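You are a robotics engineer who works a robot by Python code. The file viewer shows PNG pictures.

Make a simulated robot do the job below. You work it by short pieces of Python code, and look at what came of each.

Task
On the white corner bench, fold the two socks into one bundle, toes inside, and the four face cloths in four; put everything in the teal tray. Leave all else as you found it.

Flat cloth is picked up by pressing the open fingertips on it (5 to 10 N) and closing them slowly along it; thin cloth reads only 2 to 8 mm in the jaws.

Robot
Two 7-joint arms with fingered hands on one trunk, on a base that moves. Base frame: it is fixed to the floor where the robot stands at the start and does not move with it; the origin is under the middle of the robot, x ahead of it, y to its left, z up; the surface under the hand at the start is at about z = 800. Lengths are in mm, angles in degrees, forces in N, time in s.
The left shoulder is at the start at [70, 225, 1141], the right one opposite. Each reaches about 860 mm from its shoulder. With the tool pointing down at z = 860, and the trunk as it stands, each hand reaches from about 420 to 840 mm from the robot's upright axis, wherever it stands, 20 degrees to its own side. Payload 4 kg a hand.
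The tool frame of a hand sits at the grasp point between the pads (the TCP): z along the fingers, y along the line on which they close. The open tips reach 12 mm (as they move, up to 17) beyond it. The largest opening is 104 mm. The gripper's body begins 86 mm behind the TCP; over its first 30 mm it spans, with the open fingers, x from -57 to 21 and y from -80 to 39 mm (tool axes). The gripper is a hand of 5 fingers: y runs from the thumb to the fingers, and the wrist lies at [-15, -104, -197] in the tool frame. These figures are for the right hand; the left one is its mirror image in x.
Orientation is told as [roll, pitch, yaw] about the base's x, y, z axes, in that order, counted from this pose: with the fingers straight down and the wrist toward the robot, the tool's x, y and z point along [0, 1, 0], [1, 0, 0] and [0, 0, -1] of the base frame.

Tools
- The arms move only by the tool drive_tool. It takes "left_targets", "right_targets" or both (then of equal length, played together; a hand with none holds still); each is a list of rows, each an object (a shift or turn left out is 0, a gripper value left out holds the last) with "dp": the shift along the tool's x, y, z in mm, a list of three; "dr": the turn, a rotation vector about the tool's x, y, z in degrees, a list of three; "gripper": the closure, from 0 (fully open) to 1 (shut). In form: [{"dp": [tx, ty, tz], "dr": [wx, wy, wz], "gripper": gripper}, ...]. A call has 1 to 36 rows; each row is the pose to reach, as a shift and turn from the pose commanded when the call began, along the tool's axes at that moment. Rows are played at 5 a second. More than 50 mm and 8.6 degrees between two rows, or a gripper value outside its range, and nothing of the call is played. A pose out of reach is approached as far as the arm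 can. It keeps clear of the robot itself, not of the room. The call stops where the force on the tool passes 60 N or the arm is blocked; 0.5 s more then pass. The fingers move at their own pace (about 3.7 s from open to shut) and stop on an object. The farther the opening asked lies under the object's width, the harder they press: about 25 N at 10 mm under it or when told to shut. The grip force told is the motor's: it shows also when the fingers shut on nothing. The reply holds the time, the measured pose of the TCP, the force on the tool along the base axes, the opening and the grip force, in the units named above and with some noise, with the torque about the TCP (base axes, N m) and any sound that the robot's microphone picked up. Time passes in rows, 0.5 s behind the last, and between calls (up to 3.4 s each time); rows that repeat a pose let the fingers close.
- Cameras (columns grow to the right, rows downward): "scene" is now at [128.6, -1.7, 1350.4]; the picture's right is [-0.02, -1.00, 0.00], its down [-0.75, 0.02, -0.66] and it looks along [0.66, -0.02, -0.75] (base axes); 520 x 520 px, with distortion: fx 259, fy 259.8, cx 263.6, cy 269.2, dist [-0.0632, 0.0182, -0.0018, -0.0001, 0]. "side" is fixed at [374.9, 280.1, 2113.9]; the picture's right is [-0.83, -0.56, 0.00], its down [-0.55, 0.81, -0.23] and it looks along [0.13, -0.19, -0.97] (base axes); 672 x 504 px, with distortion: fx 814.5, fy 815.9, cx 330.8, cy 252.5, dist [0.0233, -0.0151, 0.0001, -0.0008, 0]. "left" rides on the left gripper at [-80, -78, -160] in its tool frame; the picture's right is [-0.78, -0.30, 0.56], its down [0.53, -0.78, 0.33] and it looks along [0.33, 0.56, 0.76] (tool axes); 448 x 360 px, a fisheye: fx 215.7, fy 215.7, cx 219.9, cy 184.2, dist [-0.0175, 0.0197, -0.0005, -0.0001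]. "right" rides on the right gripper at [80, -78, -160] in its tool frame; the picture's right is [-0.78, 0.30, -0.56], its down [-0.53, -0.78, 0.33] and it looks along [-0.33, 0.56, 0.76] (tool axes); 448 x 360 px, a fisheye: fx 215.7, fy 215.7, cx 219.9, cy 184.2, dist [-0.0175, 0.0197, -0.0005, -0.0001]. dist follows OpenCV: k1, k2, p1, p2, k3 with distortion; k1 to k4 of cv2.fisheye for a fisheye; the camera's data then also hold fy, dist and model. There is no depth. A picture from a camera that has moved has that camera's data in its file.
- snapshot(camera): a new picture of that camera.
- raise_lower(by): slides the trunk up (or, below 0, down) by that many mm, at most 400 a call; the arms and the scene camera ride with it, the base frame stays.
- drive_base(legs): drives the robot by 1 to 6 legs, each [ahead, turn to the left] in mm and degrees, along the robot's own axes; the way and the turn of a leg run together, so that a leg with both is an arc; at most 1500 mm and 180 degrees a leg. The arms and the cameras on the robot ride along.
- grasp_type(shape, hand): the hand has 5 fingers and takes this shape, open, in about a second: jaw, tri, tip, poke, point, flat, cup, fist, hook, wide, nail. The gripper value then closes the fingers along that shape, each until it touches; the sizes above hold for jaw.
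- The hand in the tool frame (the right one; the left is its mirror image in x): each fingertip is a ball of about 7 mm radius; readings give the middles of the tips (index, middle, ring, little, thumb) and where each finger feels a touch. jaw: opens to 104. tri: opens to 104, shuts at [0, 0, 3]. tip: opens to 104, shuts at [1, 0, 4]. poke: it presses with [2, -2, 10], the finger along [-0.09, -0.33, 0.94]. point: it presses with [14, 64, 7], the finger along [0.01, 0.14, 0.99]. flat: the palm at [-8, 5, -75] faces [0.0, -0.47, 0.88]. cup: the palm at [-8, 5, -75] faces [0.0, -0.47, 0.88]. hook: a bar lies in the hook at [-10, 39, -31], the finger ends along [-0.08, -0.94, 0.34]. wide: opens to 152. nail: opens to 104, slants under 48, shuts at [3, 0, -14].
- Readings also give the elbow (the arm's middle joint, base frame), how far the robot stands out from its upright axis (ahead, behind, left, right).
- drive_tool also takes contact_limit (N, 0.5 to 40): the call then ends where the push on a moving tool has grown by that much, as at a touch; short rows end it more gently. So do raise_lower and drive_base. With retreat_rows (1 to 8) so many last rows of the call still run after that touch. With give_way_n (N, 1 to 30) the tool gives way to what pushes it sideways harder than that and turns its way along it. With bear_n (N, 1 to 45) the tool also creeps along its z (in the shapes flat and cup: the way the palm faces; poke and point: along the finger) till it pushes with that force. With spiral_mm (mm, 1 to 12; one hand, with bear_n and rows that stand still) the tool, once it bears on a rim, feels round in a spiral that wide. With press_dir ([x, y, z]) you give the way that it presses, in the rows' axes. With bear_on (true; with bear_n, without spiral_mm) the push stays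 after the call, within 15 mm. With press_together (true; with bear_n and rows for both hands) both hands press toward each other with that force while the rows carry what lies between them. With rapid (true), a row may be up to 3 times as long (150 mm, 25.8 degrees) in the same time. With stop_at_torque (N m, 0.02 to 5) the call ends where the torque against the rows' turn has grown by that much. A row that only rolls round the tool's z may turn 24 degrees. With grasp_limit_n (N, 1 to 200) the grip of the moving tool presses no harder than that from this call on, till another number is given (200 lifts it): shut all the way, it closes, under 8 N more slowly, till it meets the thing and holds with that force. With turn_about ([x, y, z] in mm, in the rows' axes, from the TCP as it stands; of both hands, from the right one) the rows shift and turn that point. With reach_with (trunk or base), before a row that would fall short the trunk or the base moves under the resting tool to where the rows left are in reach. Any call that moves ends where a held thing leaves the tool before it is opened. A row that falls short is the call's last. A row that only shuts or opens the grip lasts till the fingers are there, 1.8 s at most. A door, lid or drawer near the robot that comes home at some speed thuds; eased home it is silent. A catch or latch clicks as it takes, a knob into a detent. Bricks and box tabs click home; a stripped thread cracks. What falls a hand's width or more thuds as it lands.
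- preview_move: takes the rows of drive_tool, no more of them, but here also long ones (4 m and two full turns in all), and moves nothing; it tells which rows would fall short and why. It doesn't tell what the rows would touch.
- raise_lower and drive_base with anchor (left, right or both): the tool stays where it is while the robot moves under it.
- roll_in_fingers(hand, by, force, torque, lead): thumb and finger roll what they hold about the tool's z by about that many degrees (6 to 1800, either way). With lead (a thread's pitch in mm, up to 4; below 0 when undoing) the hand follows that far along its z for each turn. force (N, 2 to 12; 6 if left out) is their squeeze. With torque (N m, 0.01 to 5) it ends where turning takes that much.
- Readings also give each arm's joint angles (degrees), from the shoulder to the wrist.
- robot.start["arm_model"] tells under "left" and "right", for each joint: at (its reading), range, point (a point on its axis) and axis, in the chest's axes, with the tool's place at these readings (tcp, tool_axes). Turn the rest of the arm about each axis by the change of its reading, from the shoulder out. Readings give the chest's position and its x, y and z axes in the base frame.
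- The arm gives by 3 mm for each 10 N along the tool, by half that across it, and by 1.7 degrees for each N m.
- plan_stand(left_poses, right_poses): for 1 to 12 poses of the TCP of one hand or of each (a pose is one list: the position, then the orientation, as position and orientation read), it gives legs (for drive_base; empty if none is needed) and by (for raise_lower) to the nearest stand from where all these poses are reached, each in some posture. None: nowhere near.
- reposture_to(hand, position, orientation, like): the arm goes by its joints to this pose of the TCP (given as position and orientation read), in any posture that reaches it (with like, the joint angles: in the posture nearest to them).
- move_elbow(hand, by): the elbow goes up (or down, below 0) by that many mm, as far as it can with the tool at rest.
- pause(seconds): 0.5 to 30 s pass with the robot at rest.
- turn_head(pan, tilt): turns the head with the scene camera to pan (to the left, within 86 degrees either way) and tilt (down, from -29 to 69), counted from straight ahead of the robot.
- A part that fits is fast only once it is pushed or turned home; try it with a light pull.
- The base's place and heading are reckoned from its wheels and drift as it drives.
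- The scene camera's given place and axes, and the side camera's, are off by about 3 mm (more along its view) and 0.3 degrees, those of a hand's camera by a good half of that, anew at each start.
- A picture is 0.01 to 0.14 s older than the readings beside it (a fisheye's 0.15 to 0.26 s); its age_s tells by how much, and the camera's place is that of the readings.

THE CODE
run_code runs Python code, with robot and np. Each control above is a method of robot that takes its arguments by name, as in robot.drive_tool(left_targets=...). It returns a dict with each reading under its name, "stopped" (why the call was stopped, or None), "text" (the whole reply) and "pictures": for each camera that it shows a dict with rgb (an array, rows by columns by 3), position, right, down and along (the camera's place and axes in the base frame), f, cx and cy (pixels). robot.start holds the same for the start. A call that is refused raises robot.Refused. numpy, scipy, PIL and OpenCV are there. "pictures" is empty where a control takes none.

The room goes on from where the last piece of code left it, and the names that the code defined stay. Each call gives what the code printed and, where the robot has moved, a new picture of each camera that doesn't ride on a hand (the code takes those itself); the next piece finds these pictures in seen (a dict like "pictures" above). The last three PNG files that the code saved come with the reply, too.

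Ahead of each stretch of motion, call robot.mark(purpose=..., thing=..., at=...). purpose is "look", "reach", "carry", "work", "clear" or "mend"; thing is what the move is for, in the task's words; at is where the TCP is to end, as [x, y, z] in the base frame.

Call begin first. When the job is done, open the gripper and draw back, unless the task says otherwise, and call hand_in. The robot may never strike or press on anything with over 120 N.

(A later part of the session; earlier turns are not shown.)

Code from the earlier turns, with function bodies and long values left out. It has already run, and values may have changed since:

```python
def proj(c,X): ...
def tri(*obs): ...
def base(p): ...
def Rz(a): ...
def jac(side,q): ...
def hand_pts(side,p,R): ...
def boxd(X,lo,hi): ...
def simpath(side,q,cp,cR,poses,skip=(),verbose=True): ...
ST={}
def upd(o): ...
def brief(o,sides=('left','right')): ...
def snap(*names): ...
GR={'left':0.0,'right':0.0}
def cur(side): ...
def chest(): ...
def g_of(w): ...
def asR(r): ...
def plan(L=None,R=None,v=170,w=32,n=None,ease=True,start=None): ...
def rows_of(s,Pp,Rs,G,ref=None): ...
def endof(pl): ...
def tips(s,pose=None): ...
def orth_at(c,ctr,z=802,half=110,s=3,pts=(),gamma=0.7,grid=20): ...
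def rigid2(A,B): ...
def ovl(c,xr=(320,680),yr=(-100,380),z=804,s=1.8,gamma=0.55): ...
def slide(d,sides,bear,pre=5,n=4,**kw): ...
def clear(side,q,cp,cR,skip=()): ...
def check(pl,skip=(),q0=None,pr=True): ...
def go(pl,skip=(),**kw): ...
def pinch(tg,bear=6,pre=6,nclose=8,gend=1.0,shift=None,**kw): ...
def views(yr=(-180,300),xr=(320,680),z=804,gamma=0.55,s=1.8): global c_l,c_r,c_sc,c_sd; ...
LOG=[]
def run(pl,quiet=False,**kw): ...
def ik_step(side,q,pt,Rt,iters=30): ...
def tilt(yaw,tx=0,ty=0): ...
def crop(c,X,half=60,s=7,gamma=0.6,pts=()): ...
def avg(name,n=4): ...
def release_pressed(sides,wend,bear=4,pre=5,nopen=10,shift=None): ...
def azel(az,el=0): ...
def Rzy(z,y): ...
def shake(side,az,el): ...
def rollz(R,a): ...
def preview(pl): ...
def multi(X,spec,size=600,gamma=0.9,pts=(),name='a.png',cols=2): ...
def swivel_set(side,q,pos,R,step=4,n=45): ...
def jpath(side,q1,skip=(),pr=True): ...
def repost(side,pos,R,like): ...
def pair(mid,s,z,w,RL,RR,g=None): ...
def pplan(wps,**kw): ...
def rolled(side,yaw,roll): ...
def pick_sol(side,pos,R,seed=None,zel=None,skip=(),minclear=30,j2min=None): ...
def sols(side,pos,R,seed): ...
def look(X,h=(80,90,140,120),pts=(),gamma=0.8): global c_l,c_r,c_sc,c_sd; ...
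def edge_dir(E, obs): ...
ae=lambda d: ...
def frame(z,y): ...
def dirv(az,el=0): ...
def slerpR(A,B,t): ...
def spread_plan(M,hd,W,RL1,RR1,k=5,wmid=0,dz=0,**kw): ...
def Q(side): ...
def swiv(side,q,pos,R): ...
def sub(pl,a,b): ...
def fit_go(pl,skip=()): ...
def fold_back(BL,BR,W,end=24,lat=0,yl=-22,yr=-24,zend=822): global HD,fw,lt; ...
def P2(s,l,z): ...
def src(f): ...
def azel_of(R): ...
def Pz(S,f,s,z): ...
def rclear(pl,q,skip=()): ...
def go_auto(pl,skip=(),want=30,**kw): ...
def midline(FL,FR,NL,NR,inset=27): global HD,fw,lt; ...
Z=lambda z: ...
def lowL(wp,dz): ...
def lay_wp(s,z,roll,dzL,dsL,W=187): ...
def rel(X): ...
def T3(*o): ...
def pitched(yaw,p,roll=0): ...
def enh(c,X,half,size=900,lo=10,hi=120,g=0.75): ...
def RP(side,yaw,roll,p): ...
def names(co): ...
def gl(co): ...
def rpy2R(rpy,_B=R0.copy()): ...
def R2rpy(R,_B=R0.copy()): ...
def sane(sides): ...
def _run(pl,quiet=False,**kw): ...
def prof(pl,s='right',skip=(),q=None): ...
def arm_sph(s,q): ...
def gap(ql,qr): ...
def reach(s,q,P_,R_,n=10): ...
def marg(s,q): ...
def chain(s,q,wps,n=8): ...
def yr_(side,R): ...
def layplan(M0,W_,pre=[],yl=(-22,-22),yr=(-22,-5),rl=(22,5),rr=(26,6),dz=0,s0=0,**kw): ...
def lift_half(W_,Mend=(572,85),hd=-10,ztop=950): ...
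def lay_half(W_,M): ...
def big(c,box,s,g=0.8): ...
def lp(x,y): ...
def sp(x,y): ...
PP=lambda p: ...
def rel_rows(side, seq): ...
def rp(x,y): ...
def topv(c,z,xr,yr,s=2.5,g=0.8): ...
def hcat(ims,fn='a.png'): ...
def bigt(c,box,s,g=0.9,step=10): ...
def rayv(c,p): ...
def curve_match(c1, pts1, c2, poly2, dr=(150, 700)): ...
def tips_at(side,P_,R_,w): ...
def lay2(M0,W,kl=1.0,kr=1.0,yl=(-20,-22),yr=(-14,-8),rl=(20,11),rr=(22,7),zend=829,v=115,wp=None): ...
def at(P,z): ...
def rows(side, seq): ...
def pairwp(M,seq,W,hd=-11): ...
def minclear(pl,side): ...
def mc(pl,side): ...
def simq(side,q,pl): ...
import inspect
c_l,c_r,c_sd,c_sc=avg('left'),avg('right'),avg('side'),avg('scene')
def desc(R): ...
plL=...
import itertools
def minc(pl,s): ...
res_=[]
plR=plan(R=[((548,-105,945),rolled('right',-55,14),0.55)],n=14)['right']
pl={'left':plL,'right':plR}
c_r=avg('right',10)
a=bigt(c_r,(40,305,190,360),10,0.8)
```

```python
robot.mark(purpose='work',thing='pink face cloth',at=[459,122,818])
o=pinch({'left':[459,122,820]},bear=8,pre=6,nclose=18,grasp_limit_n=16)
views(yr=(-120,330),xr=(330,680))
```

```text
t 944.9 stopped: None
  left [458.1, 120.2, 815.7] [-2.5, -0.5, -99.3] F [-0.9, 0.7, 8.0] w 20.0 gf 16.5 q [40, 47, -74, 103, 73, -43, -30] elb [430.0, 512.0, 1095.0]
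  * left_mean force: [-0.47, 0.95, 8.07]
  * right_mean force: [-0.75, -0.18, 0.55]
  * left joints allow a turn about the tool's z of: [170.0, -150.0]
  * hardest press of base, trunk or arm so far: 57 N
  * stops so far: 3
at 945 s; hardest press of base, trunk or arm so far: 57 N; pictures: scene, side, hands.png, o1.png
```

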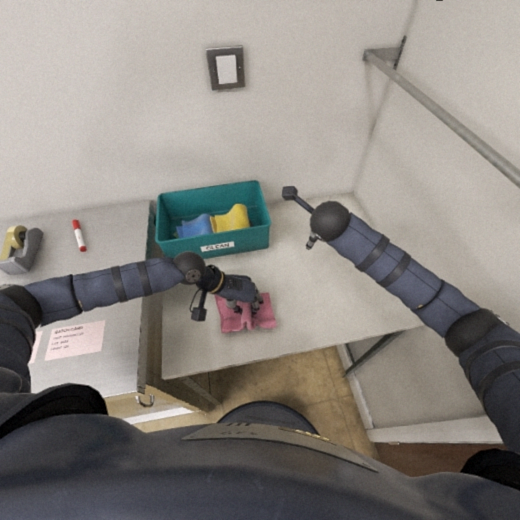

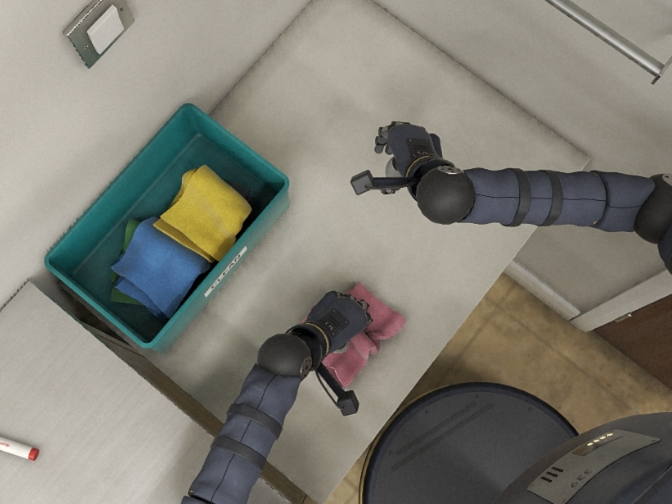

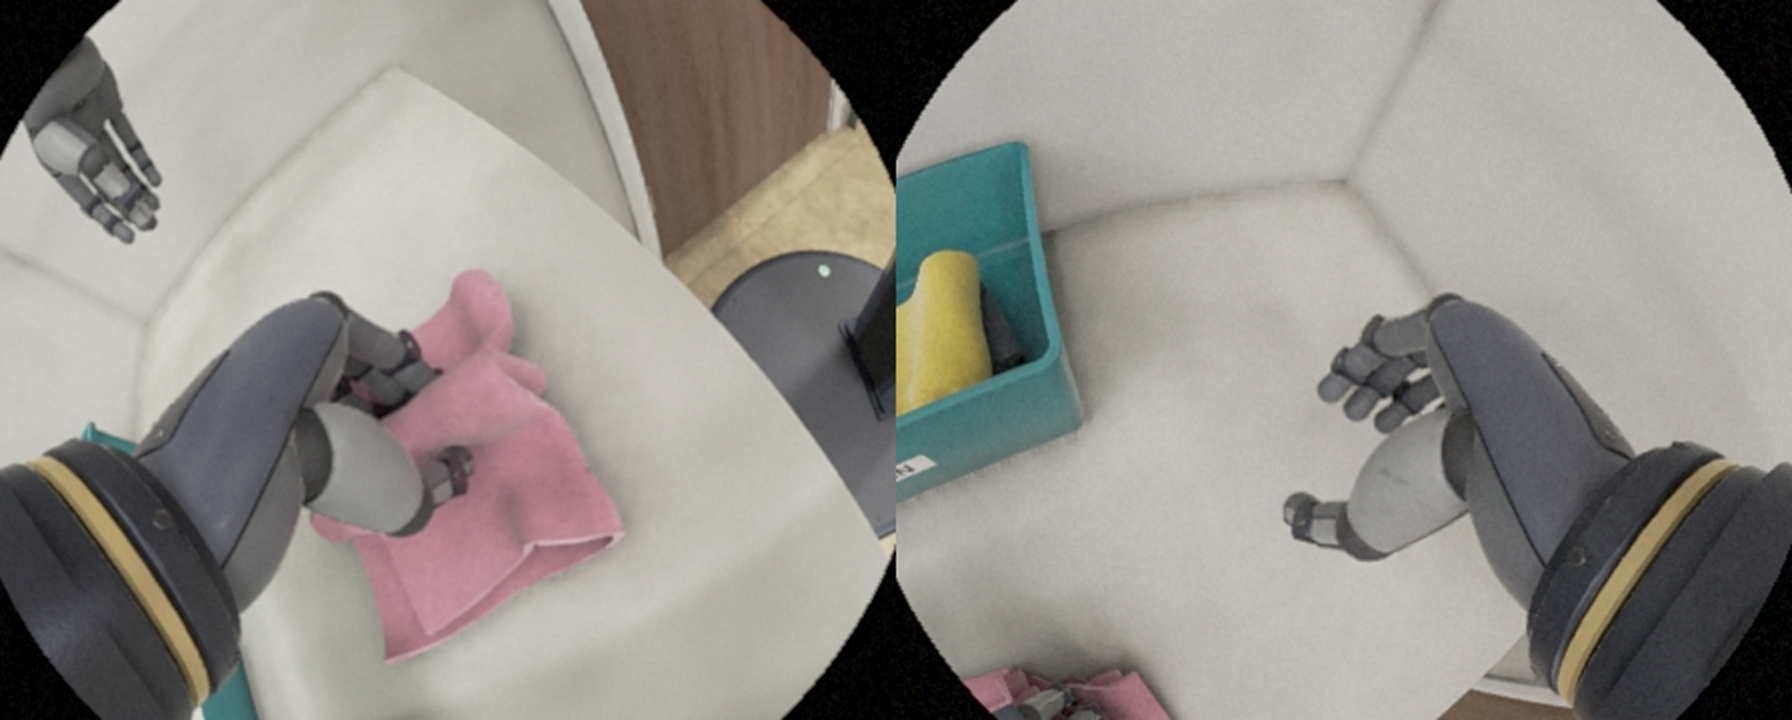

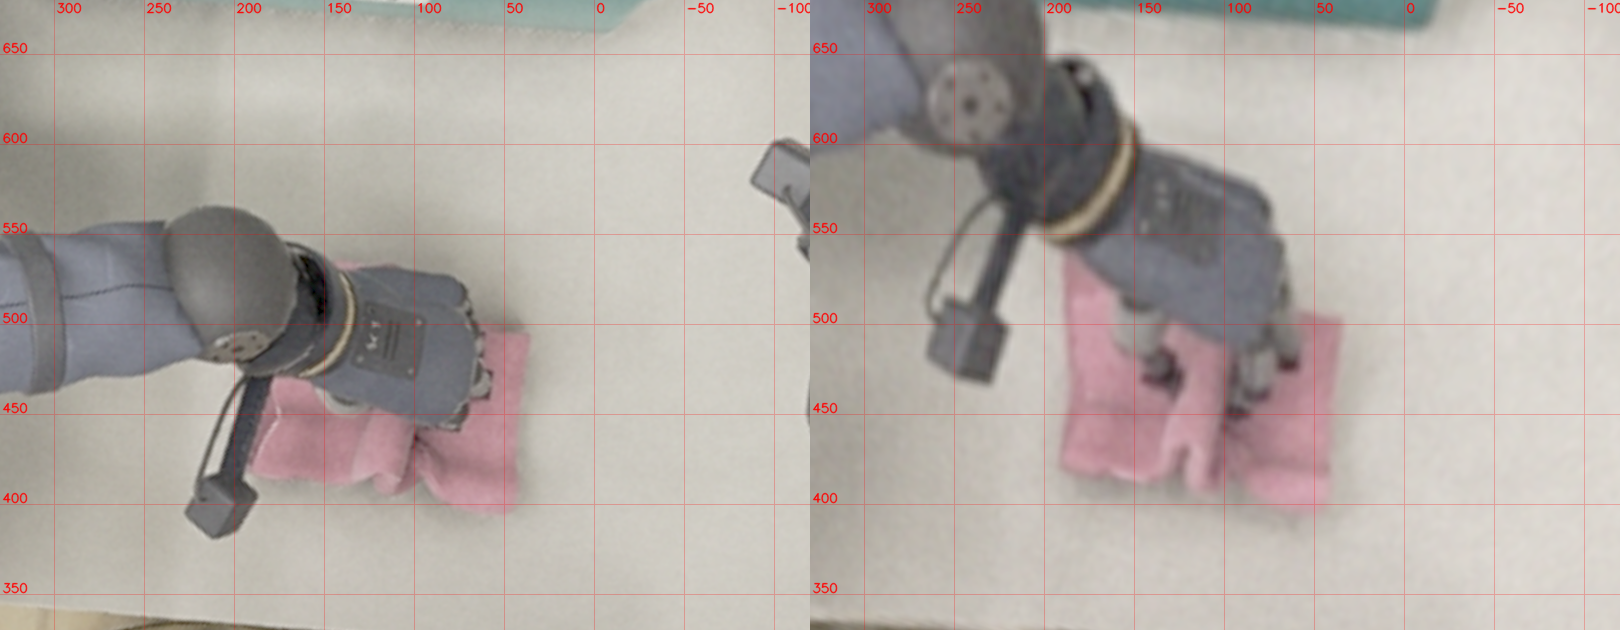

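```python
idx=[i for i in range(len(LOG)) if 'left' in LOG[i][0] and LOG[i][0]['left'][0][:,0].max()>735 and i<182]
print(idx)
for i in idx[-6:]:
    v=LOG[i][0]['left']; print(i,LOG[i][3]['left'].round())
    for p,R,g in zip(*v): print('   ',p.round().astype(int).tolist(),desc(R),round(float(g),2))
```

```text
[10, 11, 84, 85, 86, 87, 88, 89, 90, 91, 92, 93, 94, 109, 110, 111, 112, 126, 127, 128, 129, 159, 160, 161, 162, 163, 164]
159 [ 79.  35. -86.  52.  82. -81. -54.]
    [437, 130, 824] [-96, [-0.05, 0.0, -1.0]] 1.0
    [437, 130, 841] [-96, [-0.05, 0.0, -1.0]] 1.0
    [439, 130, 865] [-96, [-0.05, 0.0, -1.0]] 1.0
    [442, 132, 889] [-96, [-0.05, 0.01, -1.0]] 1.0
    [450, 135, 913] [-96, [-0.03, 0.03, -1.0]] 1.0
    [464, 139, 936] [-95, [-0.02, 0.04, -1.0]] 1.0
    [481, 145, 955] [-95, [-0.0, 0.06, -1.0]] 1.0
    [497, 150, 971] [-95, [0.01, 0.09, -1.0]] 1.0
    [517, 157, 985] [-95, [0.02, 0.14, -0.99]] 1.0
    [539, 165, 997] [-95, [0.04, 0.19, -0.98]] 1.0
    [562, 173, 1008] [-95, [0.05, 0.23, -0.97]] 1.0
    [584, 182, 1016] [-94, [0.06, 0.28, -0.96]] 1.0
    [606, 191, 1025] [-94, [0.07, 0.32, -0.94]] 1.0
    [628, 202, 1032] [-94, [0.07, 0.36, -0.93]] 1.0
    [650, 213, 1038] [-94, [0.08, 0.41, -0.91]] 1.0
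    [673, 224, 1042] [-94, [0.08, 0.45, -0.89]] 1.0
    [697, 234, 1041] [-93, [0.09, 0.49, -0.87]] 1.0
    [725, 244, 1038] [-93, [0.09, 0.53, -0.84]] 1.0
    [745, 253, 1032] [-93, [0.09, 0.57, -0.82]] 1.0
    [753, 260, 1020] [-93, [0.09, 0.59, -0.8]] 1.0
    [758, 264, 996] [-93, [0.09, 0.6, -0.79]] 1.0
    [760, 267, 976] [-93, [0.09, 0.61, -0.79]] 1.0
    [760, 268, 965] [-93, [0.09, 0.61, -0.79]] 1.0
160 [ 79.  40. -88.  56.  82. -80. -54.]
    [760, 273, 970] [-93, [0.09, 0.62, -0.78]] 1.0
    [760, 284, 988] [-93, [0.09, 0.61, -0.78]] 1.0
    [760, 302, 1006] [-93, [0.09, 0.61, -0.79]] 1.0
    [760, 331, 1017] [-93, [0.09, 0.61, -0.79]] 1.0
    [760, 350, 1021] [-93, [0.09, 0.61, -0.79]] 1.0
    [760, 346, 992] [-93, [0.09, 0.61, -0.79]] 1.0
    [760, 332, 971] [-93, [0.1, 0.62, -0.78]] 1.0
    [760, 315, 960] [-93, [0.1, 0.63, -0.77]] 1.0
    [760, 305, 955] [-92, [0.1, 0.64, -0.76]] 1.0
161 [ 72.  29. -83.  42.  85. -71. -59.]
    [761, 299, 951] [-92, [0.1, 0.64, -0.77]] 1.0
    [761, 288, 944] [-92, [0.1, 0.64, -0.77]] 1.0
    [761, 274, 934] [-92, [0.1, 0.64, -0.77]] 1.0
    [761, 261, 922] [-93, [0.1, 0.62, -0.78]] 1.0
    [761, 249, 909] [-93, [0.09, 0.59, -0.8]] 1.0
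    [761, 237, 897] [-93, [0.09, 0.56, -0.83]] 1.0
    [760, 227, 888] [-93, [0.09, 0.51, -0.85]] 1.0
    [760, 222, 884] [-93, [0.09, 0.49, -0.86]] 1.0
162 [ 67.  30. -76.  41.  92. -65. -67.]
    [759, 219, 882] [-93, [0.08, 0.48, -0.87]] 1.0
    [759, 213, 878] [-93, [0.08, 0.44, -0.89]] 1.0
    [759, 207, 873] [-94, [0.08, 0.39, -0.91]] 1.0
    [758, 201, 868] [-94, [0.08, 0.33, -0.94]] 1.0
    [758, 198, 866] [-94, [0.08, 0.3, -0.95]] 1.0
163 [ 68.  26. -74.  37.  92. -65. -67.]
    [758, 196, 866] [-94, [0.08, 0.29, -0.95]] 0.94
    [758, 194, 866] [-94, [0.08, 0.29, -0.95]] 0.88
    [758, 191, 866] [-94, [0.08, 0.29, -0.95]] 0.82
    [758, 188, 867] [-94, [0.08, 0.29, -0.95]] 0.76
    [757, 184, 867] [-94, [0.08, 0.29, -0.95]] 0.7
    [757, 180, 867] [-94, [0.07, 0.28, -0.96]] 0.64
    [756, 175, 868] [-94, [0.07, 0.27, -0.96]] 0.58
    [756, 169, 869] [-94, [0.07, 0.26, -0.96]] 0.52
    [755, 163, 870] [-94, [0.07, 0.25, -0.96]] 0.46
164 [ 62.  45. -81. 108.  57. -50.  27.]
    [754, 156, 880] [-94, [0.07, 0.26, -0.96]] 0.45
    [752, 146, 900] [-94, [0.07, 0.25, -0.96]] 0.43
    [749, 141, 936] [-94, [0.07, 0.25, -0.96]] 0.42
    [743, 138, 973] [-94, [0.07, 0.25, -0.96]] 0.42
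    [732, 132, 989] [-93, [0.05, 0.22, -0.97]] 0.43
    [705, 124, 998] [-89, [-0.01, 0.15, -0.99]] 0.46
    [670, 114, 1003] [-86, [-0.06, 0.06, -1.0]] 0.48
    [638, 104, 1005] [-82, [-0.1, -0.02, -0.99]] 0.5
    [610, 94, 999] [-78, [-0.1, -0.02, -0.99]] 0.52
    [582, 83, 984] [-74, [-0.1, -0.03, -0.99]] 0.53
    [556, 72, 962] [-70, [-0.1, -0.04, -0.99]] 0.54
    [539, 64, 944] [-67, [-0.1, -0.04, -0.99]] 0.55
    [530, 60, 935] [-66, [-0.1, -0.04, -0.99]] 0.56
at 945 s; hardest press of base, trunk or arm so far: 57 N; pictures: none, as the robot has not moved
```

```python
print(cur('left')[0],ST['left_opening'] if 'left_opening' in ST else [k for k in ST if k.startswith('left')],GR)
pL,RL=cur('left')
print(desc(pitched(-95,37,4)),desc(pitched(-95,16,3)))
wpL=[(at(pL+np.array([1,1,0]),880),pitched(-99,1,-3),1.0),((498,140,962),pitched(-98,5,0),1.0),((585,190,1020),pitched(-96,17,3),1.0),((685,265,1043),pitched(-95,29,4),1.0),((748,325,1036),pitched(-95,36,4),1.0),((759,346,1012),pitched(-95,37,4),1.0)]
pl=plan(L=wpL,v=150)
r=check(pl); prof(pl,'left')
for p,R,g in zip(*pl['left']): print('   ',p.round().astype(int).tolist(),desc(R),round(float(g),2))
print(desc(RL))
```

```text
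[458.1 120.2 815.7] ['left_position', 'left_orientation', 'left_ft_force', 'left_torque', 'left_grip_width', 'left_finger_force', 'left_shape', 'left_fingertips', 'left_joint angles', 'left_elbow', "left joints allow a turn about the tool's z of", 'left_mean force', 'left_touch'] {'left': 1.0, 'right': 0.55}
[-92, [0.11, 0.59, -0.8]] [-94, [0.07, 0.27, -0.96]]
left rows 19 maxerr 0.2 q [76, 48, -72, 63, 76, -89, -58] elb [ 497.  484. 1224.] worst ('trayL', 76, 18) min|j6| 44
hands gap min 102 at 6 OK
[('count', 85), ('count', 93), ('count', 108), ('count', 129), ('count', 146), ('trayF', 143), ('trayF', 138), ('trayF', 133), ('trayF', 127), ('trayF', 119), ('trayF', 113), ('trayF', 110), ('trayF', 111), ('trayF', 112), ('trayF', 110), ('trayF', 109), ('trayL', 106), ('wallB', 96), ('trayL', 85), ('trayL', 76)]
    [458, 120, 826] [-99, [-0.05, 0.0, -1.0]] 1.0
    [458, 120, 846] [-99, [-0.05, 0.01, -1.0]] 1.0
    [459, 121, 875] [-99, [-0.05, 0.02, -1.0]] 1.0
    [464, 124, 905] [-99, [-0.03, 0.04, -1.0]] 1.0
    [478, 130, 934] [-98, [-0.01, 0.06, -1.0]] 1.0
    [495, 139, 959] [-98, [0.01, 0.08, -1.0]] 1.0
    [514, 148, 978] [-97, [0.03, 0.13, -0.99]] 1.0
    [537, 161, 996] [-97, [0.05, 0.19, -0.98]] 1.0
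    [563, 176, 1011] [-96, [0.06, 0.24, -0.97]] 1.0
    [587, 192, 1021] [-95, [0.08, 0.29, -0.95]] 1.0
    [612, 208, 1029] [-95, [0.09, 0.34, -0.94]] 1.0
    [636, 226, 1036] [-94, [0.09, 0.39, -0.92]] 1.0
    [661, 245, 1041] [-93, [0.1, 0.43, -0.9]] 1.0
    [685, 265, 1043] [-93, [0.1, 0.48, -0.87]] 1.0
    [710, 286, 1042] [-93, [0.1, 0.51, -0.85]] 1.0
    [733, 308, 1040] [-92, [0.11, 0.55, -0.83]] 1.0
    [750, 327, 1035] [-92, [0.11, 0.58, -0.81]] 1.0
    [757, 340, 1021] [-92, [0.11, 0.59, -0.8]] 1.0
    [759, 346, 1012] [-92, [0.11, 0.59, -0.8]] 1.0
[-99, [-0.04, -0.0, -1.0]]
at 945 s; hardest press of base, trunk or arm so far: 57 N; pictures: none, as the robot has not moved
```

```python
wpL[-1]=((759,344,1017),pitched(-95,37,4),1.0)
pl=plan(L=wpL,v=150)
robot.mark(purpose='carry',thing='pink face cloth',at=[759,344,1017])
o=go(pl)
look([760,350,960],h=(60,90,170,0),gamma=0.75)
```

```text
left rows 19 maxerr 0.2 q [77, 47, -72, 63, 76, -90, -57] elb [ 498.  483. 1226.] worst ('trayL', 81, 18) min|j6| 44
hands gap min 102 at 6 OK
t 949.2 stopped: None
  left [761.0, 343.4, 1010.8] [4.5, 37.6, -92.4] F [-1.6, 0.5, -2.2] w 12.6 gf 16.4 q [77, 47, -73, 62, 76, -90, -58] elb [500.0, 477.9, 1223.0]
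  * left joints allow a turn about the tool's z of: [40.0, -140.0]
  * hardest press of base, trunk or arm so far: 57 N
  * stops so far: 3
at 950 s; hardest press of base, trunk or arm so far: 57 N; pictures: scene, side, a.png
```

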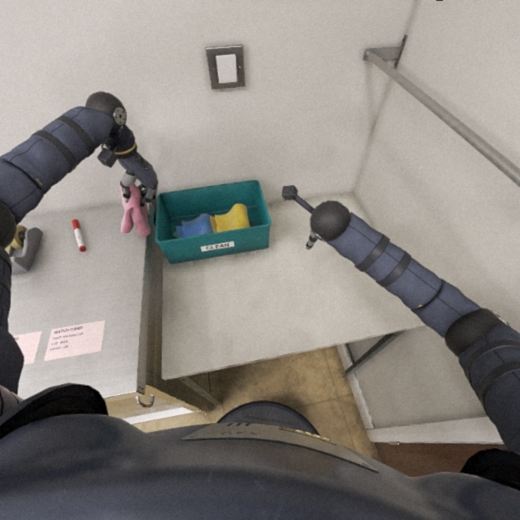

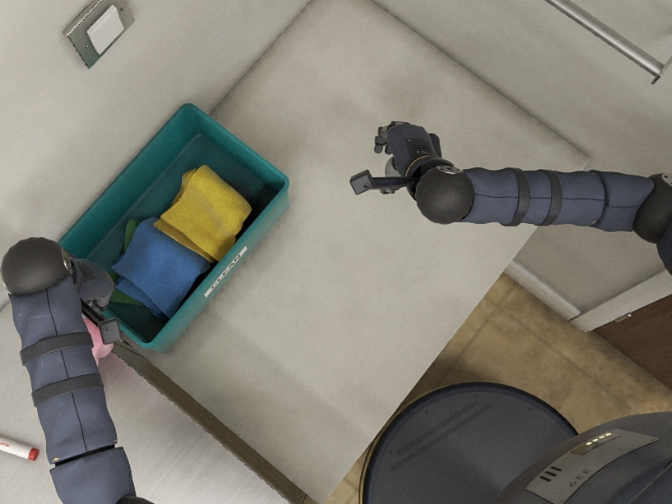

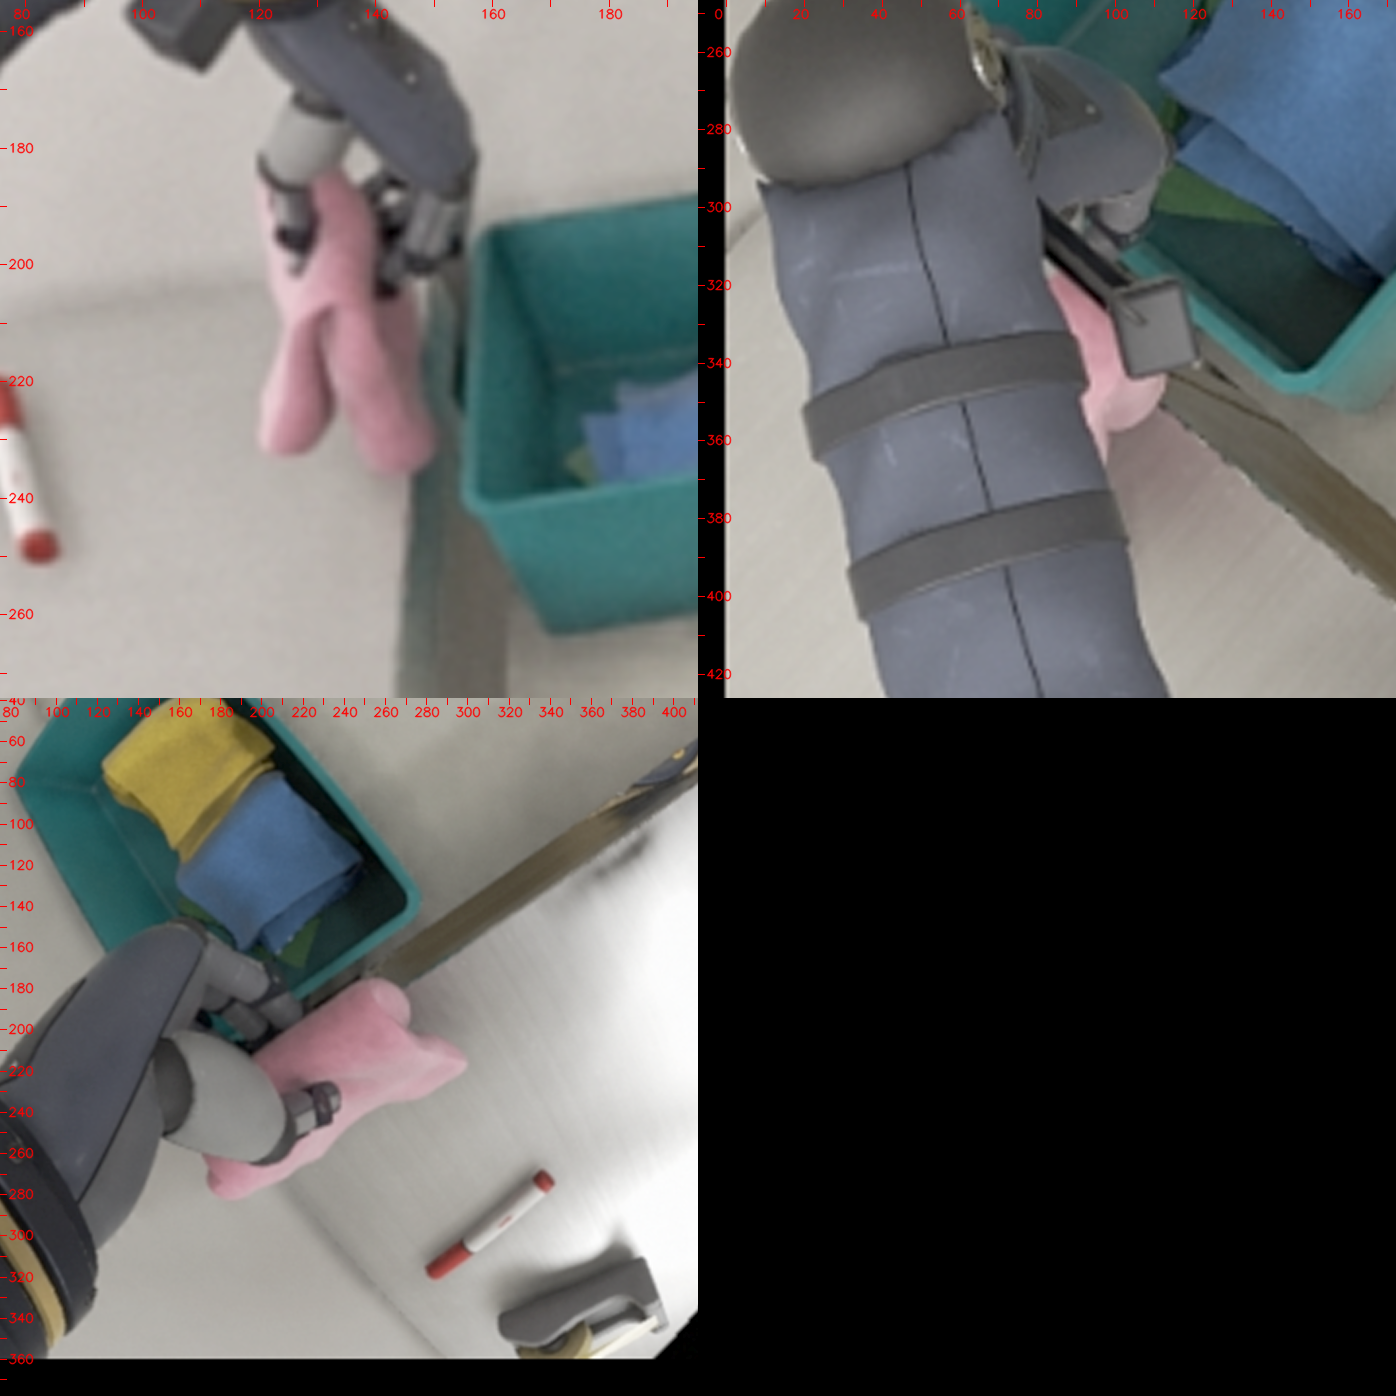

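```python
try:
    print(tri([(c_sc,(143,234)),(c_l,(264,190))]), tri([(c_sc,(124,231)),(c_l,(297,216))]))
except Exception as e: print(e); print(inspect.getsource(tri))
wpL=[((760,333,978),pitched(-95,38,4),1.0),((760,305,958),pitched(-95,40,4),1.0),((760,268,935),pitched(-95,39,4),1.0),((760,232,910),pitched(-95,33,4),1.0)]
pl=plan(L=wpL,v=75)
r=check(pl); prof(pl,'left')
for p,R,g in zip(*pl['left']): print('   ',p.round().astype(int).tolist(),desc(R),round(float(g),2))
```

```text
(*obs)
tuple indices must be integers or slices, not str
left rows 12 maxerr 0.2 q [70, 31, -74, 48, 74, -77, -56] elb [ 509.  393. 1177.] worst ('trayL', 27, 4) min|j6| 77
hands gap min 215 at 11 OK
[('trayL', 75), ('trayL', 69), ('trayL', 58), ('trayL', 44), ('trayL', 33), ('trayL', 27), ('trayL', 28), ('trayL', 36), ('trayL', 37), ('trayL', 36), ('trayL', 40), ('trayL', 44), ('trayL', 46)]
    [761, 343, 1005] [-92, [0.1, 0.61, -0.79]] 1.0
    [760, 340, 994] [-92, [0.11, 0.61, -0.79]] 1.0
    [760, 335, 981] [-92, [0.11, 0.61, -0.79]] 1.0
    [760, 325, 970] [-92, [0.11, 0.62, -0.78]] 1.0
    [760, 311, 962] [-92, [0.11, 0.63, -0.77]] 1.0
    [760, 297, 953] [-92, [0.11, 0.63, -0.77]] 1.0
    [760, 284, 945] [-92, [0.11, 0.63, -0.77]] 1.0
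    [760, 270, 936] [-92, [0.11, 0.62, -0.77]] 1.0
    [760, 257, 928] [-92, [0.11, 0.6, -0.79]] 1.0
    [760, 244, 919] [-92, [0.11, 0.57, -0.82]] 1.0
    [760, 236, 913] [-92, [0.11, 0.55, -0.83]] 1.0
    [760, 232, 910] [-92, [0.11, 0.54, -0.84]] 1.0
at 950 s; hardest press of base, trunk or arm so far: 57 N; pictures: none, as the robot has not moved
```

```python
print(tri((c_sc,(143,234)),(c_l,(264,190))), tri((c_sc,(124,231)),(c_l,(297,216))))
robot.mark(purpose='carry',thing='pink face cloth',at=[760,232,910])
o=go(pl)
look([755,240,880],h=(50,90,140,0),gamma=0.75)
```

```text
(array([743.9, 355.3, 897.6]), [0.3, 0.7]) (array([718.7, 391.8, 948.8]), [1.6, 3.4])
left rows 12 maxerr 0.2 q [70, 31, -74, 48, 74, -77, -56] elb [ 509.  393. 1177.] worst ('trayL', 27, 4) min|j6| 77
hands gap min 215 at 11 OK
t 953.1 stopped: None
  left [759.6, 231.2, 911.2] [4.6, 32.6, -92.4] F [-1.3, 1.0, -1.3] w 12.6 gf 16.0 q [69, 31, -72, 48, 73, -78, -56] elb [508.0, 393.0, 1175.0]
  * left joints allow a turn about the tool's z of: [20.0, -160.0]
  * hardest press of base, trunk or arm so far: 57 N
  * stops so far: 3
at 954 s; hardest press of base, trunk or arm so far: 57 N; pictures: scene, side, a.png
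```

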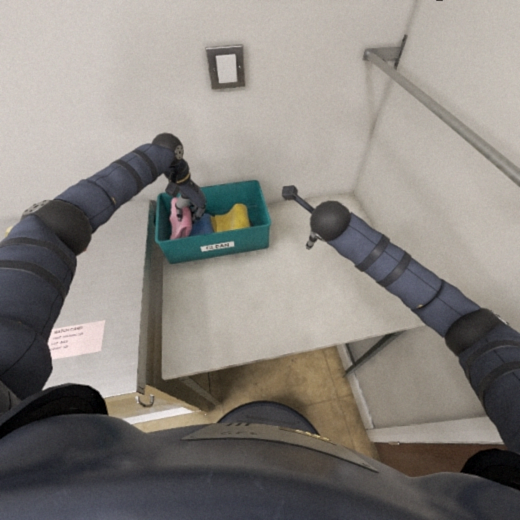

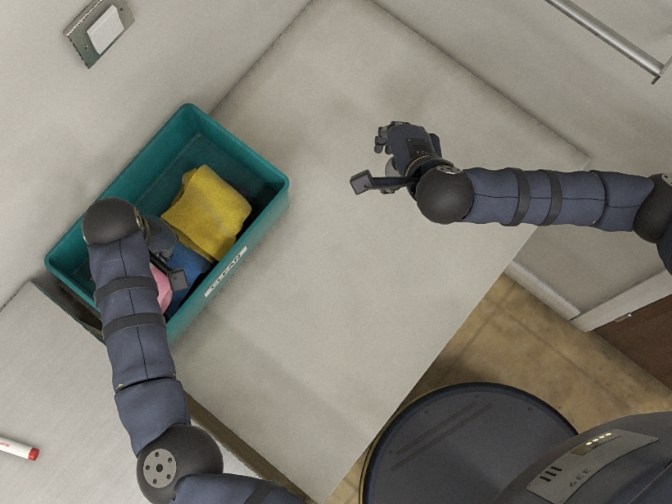

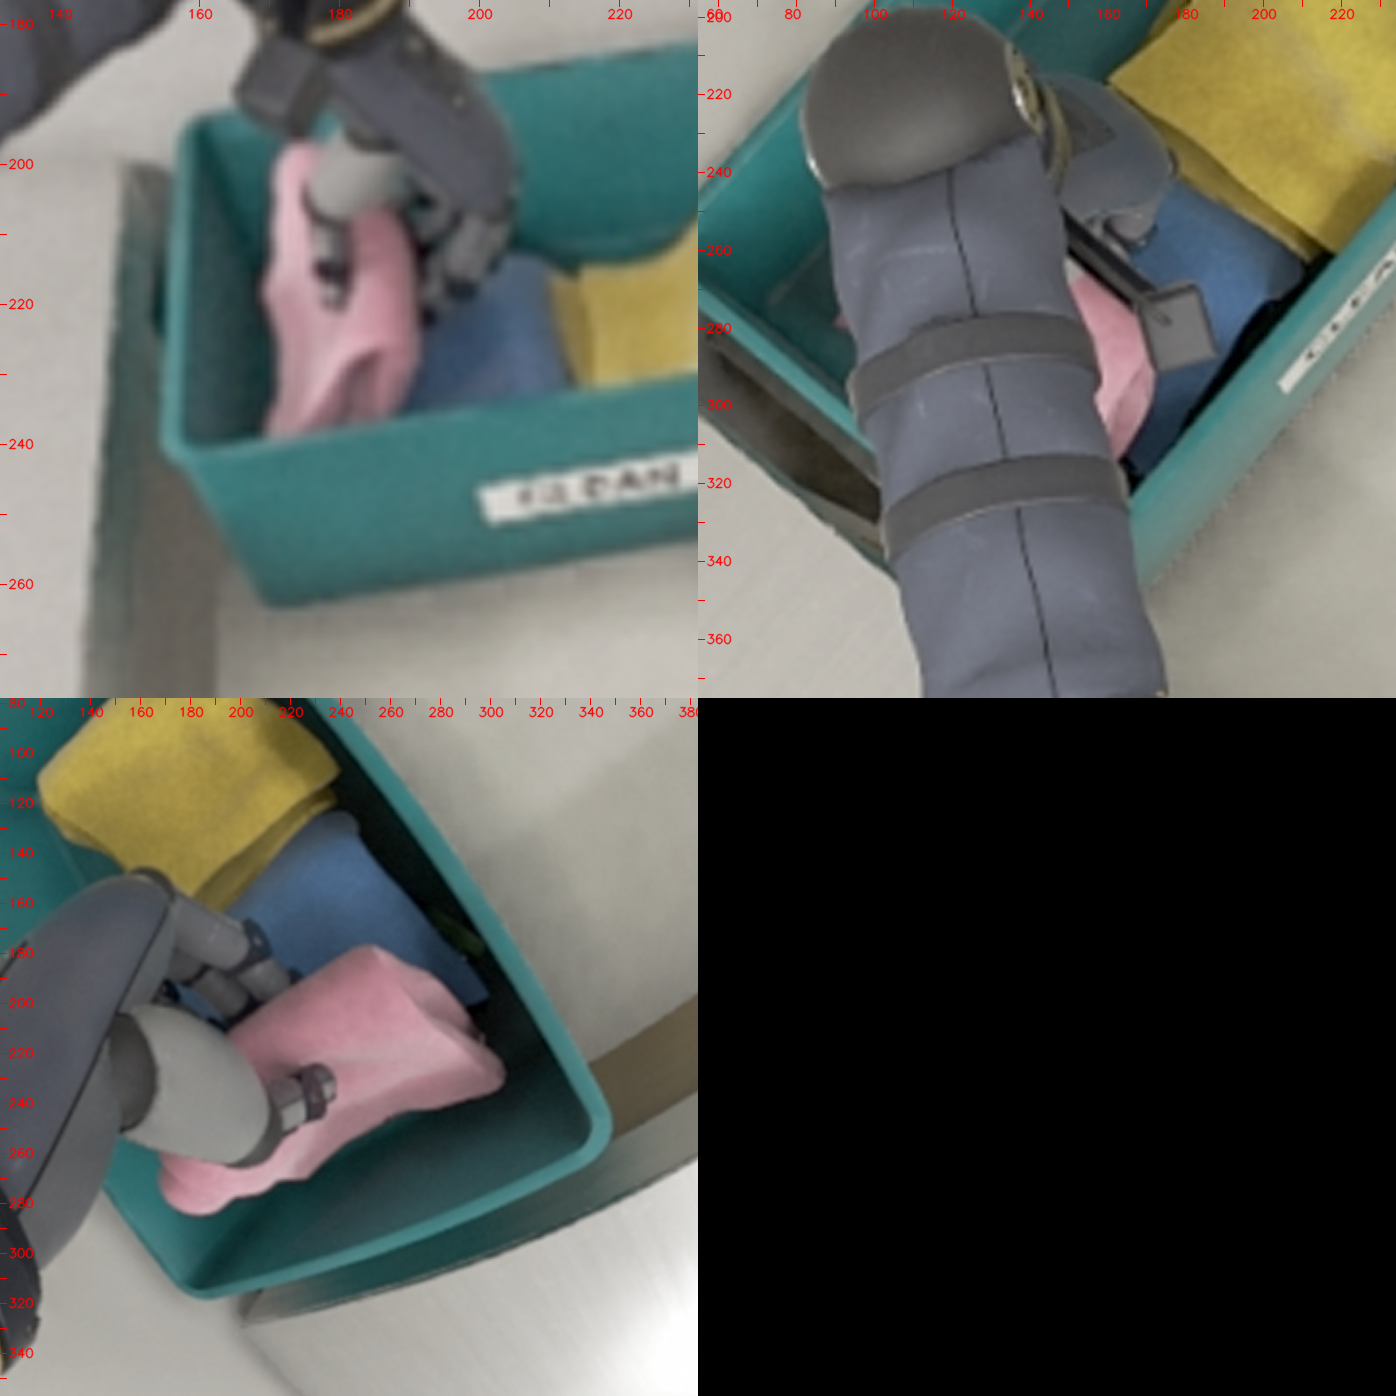

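```python
c_l=avg('left',10); c_sc=avg('scene',10); c_r=avg('right',6)
a=bigt(c_l,(200,150,330,260),8,0.8); b=bigt(c_sc,(160,190,215,245),16,0.8)
hcat([a,b],'b.png')
for X in [(700,265,835),(700,265,850),(760,265,835),(720,240,900)]:
    print(X,proj(c_l,np.array([X],float))[0].round(),proj(c_sc,np.array([X],float))[0].round())
print(c_l['position'])
```

```text
(700, 265, 835) [303. 196.] [180. 252.]
(700, 265, 850) [303. 199.] [178. 249.]
(760, 265, 835) [263. 224.] [178. 238.]
(720, 240, 900) [268. 204.] [182. 231.]
[ 667.2  217.6 1081.1]
at 954 s; hardest press of base, trunk or arm so far: 57 N; pictures: b.png
```

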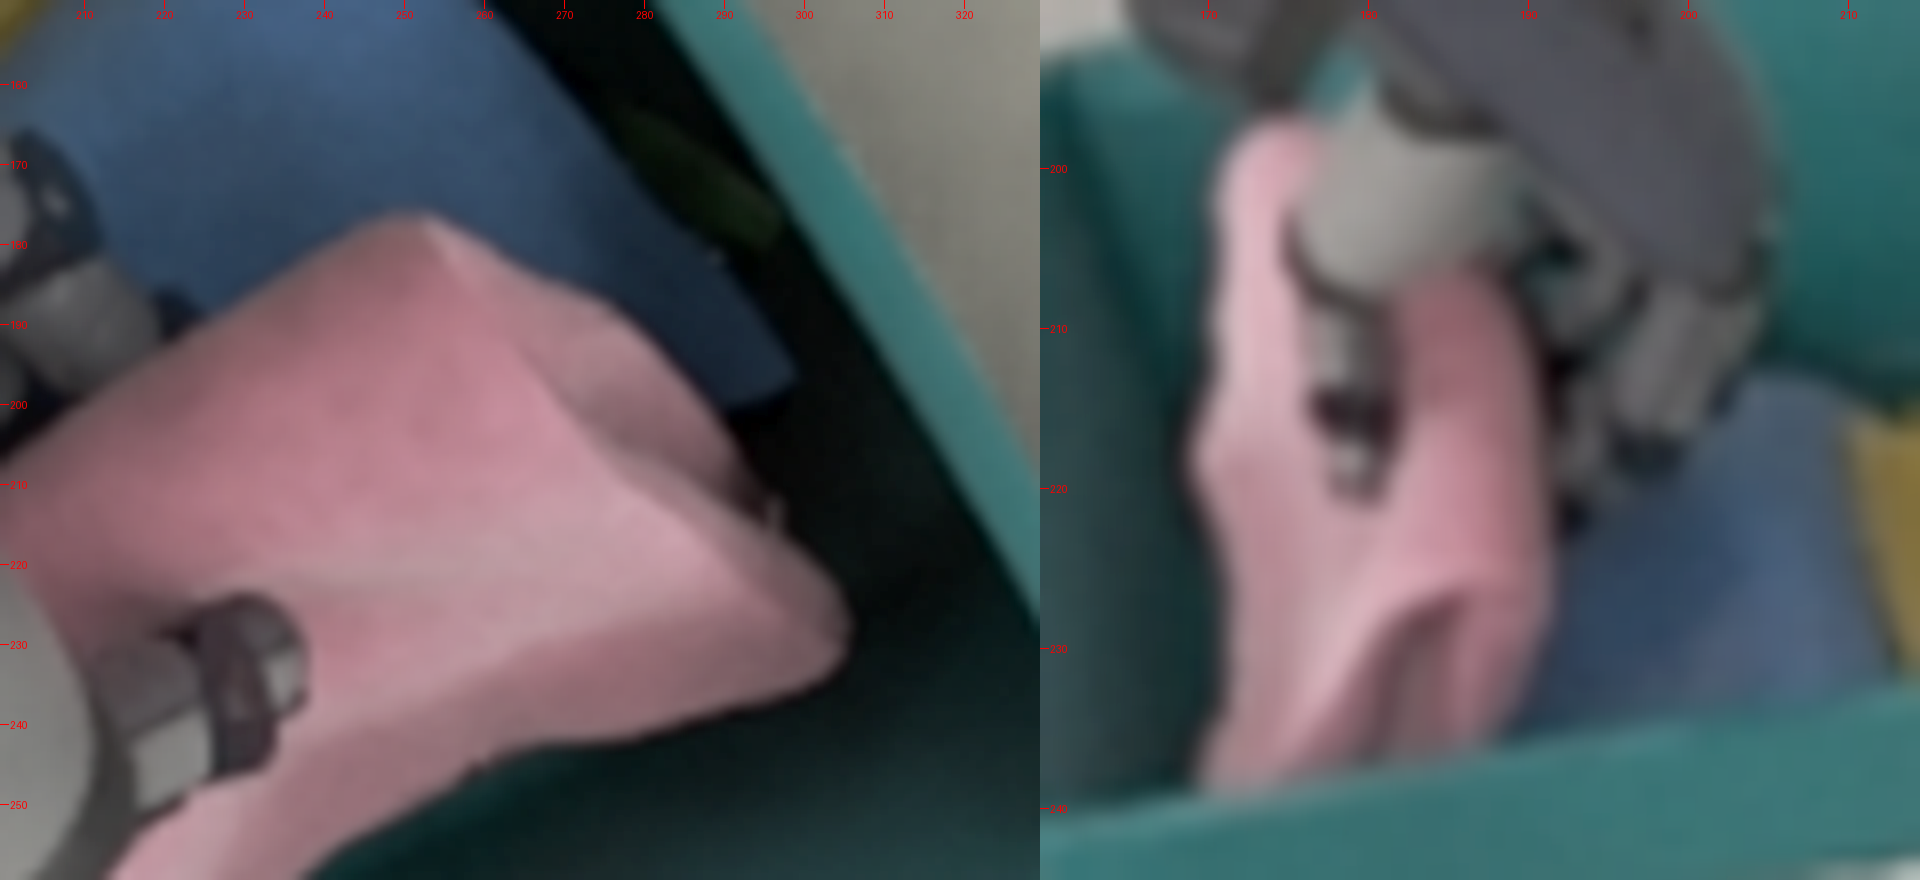

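```python
wpL=[((759,210,897),pitched(-95,27,4),1.0),((758,190,886),pitched(-95,18,4),1.0)]
pl=plan(L=wpL,v=55)
prof(pl,'left')
robot.mark(purpose='carry',thing='pink face cloth',at=[758,190,886])
o=go(pl)
look([755,210,875],h=(50,90,140,0),gamma=0.75)
```

```text
[('trayL', 48), ('trayL', 50), ('trayL', 56), ('trayF', 54), ('trayF', 53), ('trayF', 53), ('trayF', 52)]
left rows 6 maxerr 0.1 q [65, 30, -65, 45, 82, -70, -64] elb [ 501.  392. 1154.] worst ('trayL', 50, 0) min|j6| 70
hands gap min 215 at 0 OK
t 955.4 stopped: None
  left [758.2, 190.8, 885.3] [4.5, 18.0, -93.7] F [-0.5, 1.6, -0.4] w 12.6 gf 16.3 q [64, 30, -64, 45, 81, -70, -64] elb [500.0, 393.0, 1153.0]
  * left joints allow a turn about the tool's z of: [10.0, -160.0]
  * hardest press of base, trunk or arm so far: 57 N
  * stops so far: 3
at 956 s; hardest press of base, trunk or arm so far: 57 N; pictures: scene, side, a.png
```

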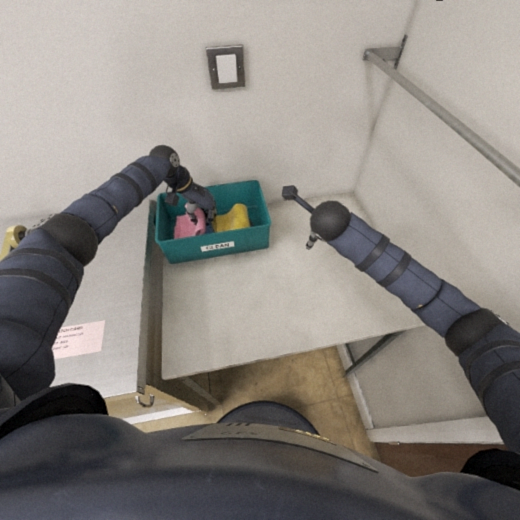

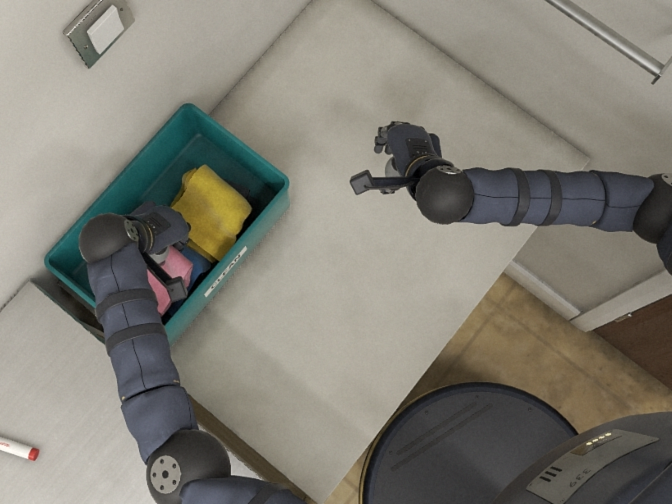

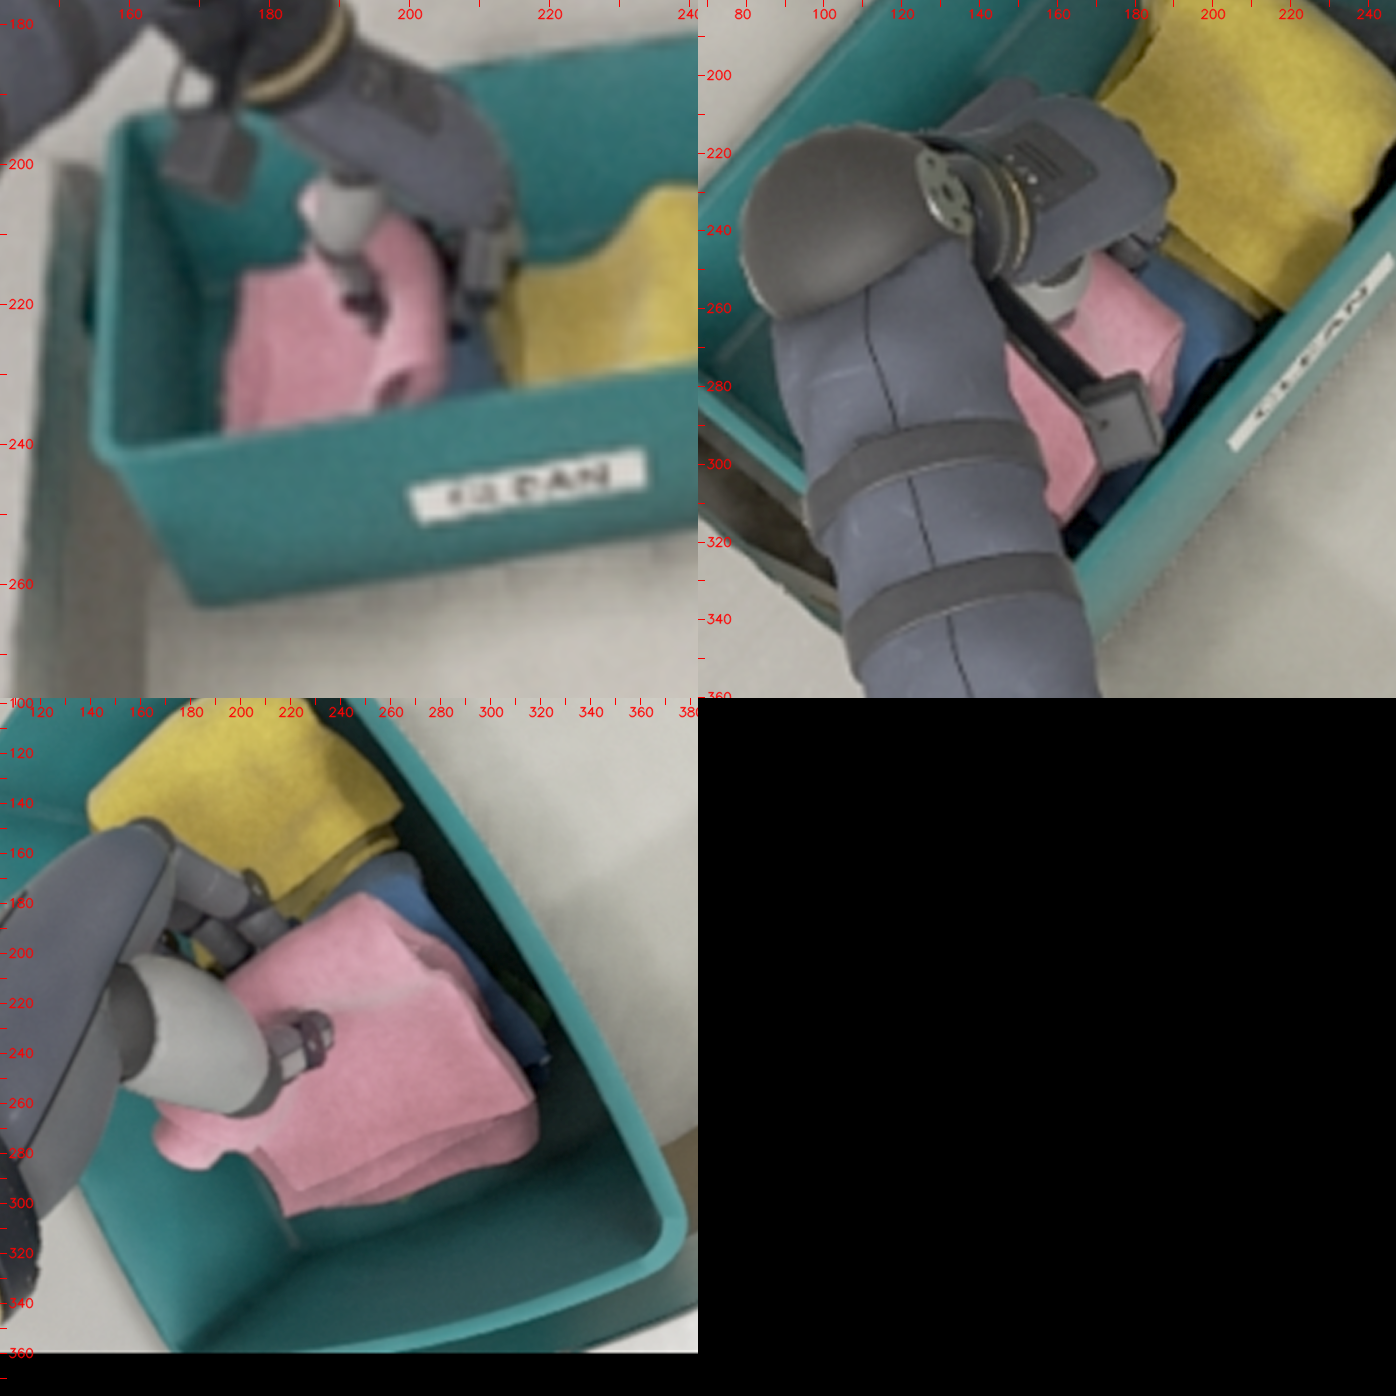

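```python
print(ST['left_fingertips']); print(ST['left_touch'])
seq=[(3,(758,184,886),pitched(-95,15,4),g_of(22)),(6,(757,175,888),pitched(-95,10,4),g_of(37)),(9,(756,164,891),pitched(-95,4,4),g_of(53)),(11,(755,155,899),pitched(-95,-3,4),g_of(60)),(13,(753,149,925),pitched(-95,-6,4),g_of(62))]
pl={'left':rows('left',seq)}
r=check(pl); prof(pl,'left')
for p,R,g in zip(*pl['left']):
    w=max(12.6,104*(1-g)); h=w/2+7.5
    T=np.array([[-6,h,3.5],[11,h,4],[28,h,0],[0,-h,2.5]])
    print(p.round().astype(int).tolist(),round(w),[(p+R@t).round().astype(int).tolist() for t in T])
```

```text
[[-6.7, 14.3, 4.1], [10.8, 14.0, 2.6], [28.0, 9.6, 0.2], [42.0, 11.0, -13.6], [-0.2, -7.3, 1.3]]
[None, [11.3, 63.3, -36.8], None, None, None]
left rows 13 maxerr 0.2 q [59, 33, -51, 47, 97, -68, -75] elb [ 491.  416. 1138.] worst ('trayF', 52, 0) min|j6| 67
hands gap min 229 at 0 OK
[('trayF', 52), ('trayF', 52), ('trayF', 53), ('trayF', 54), ('trayF', 54), ('trayF', 55), ('trayF', 56), ('trayF', 57), ('trayF', 58), ('trayF', 59), ('trayF', 58), ('trayF', 58), ('trayF', 58), ('trayF', 59)]
[758, 189, 886] 13 [[752, 177, 878], [769, 176, 878], [785, 173, 884], [759, 202, 887]]
[758, 186, 886] 15 [[751, 174, 878], [768, 172, 879], [785, 170, 884], [759, 201, 887]]
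[758, 184, 886] 22 [[751, 168, 877], [768, 166, 878], [785, 164, 883], [759, 202, 888]]
[758, 181, 887] 27 [[751, 162, 878], [768, 161, 879], [784, 158, 884], [759, 202, 889]]
[757, 178, 887] 32 [[750, 156, 879], [767, 155, 879], [783, 153, 885], [759, 201, 890]]
[757, 175, 888] 37 [[749, 151, 880], [766, 149, 880], [783, 147, 885], [759, 201, 890]]
[757, 171, 889] 42 [[749, 144, 881], [766, 143, 882], [782, 141, 887], [759, 200, 891]]
[756, 168, 890] 48 [[748, 137, 883], [765, 136, 884], [782, 134, 889], [759, 199, 891]]
[756, 164, 891] 53 [[748, 131, 885], [764, 129, 885], [781, 128, 891], [759, 198, 891]]
[756, 160, 895] 56 [[747, 124, 891], [764, 123, 891], [780, 121, 897], [759, 195, 893]]
[755, 155, 899] 60 [[746, 118, 897], [763, 117, 898], [779, 115, 903], [759, 192, 895]]
[754, 152, 912] 61 [[745, 115, 911], [762, 113, 912], [778, 112, 917], [758, 190, 907]]
[753, 149, 925] 62 [[744, 111, 925], [761, 109, 926], [777, 108, 931], [757, 187, 919]]
at 956 s; hardest press of base, trunk or arm so far: 57 N; pictures: none, as the robot has not moved
```

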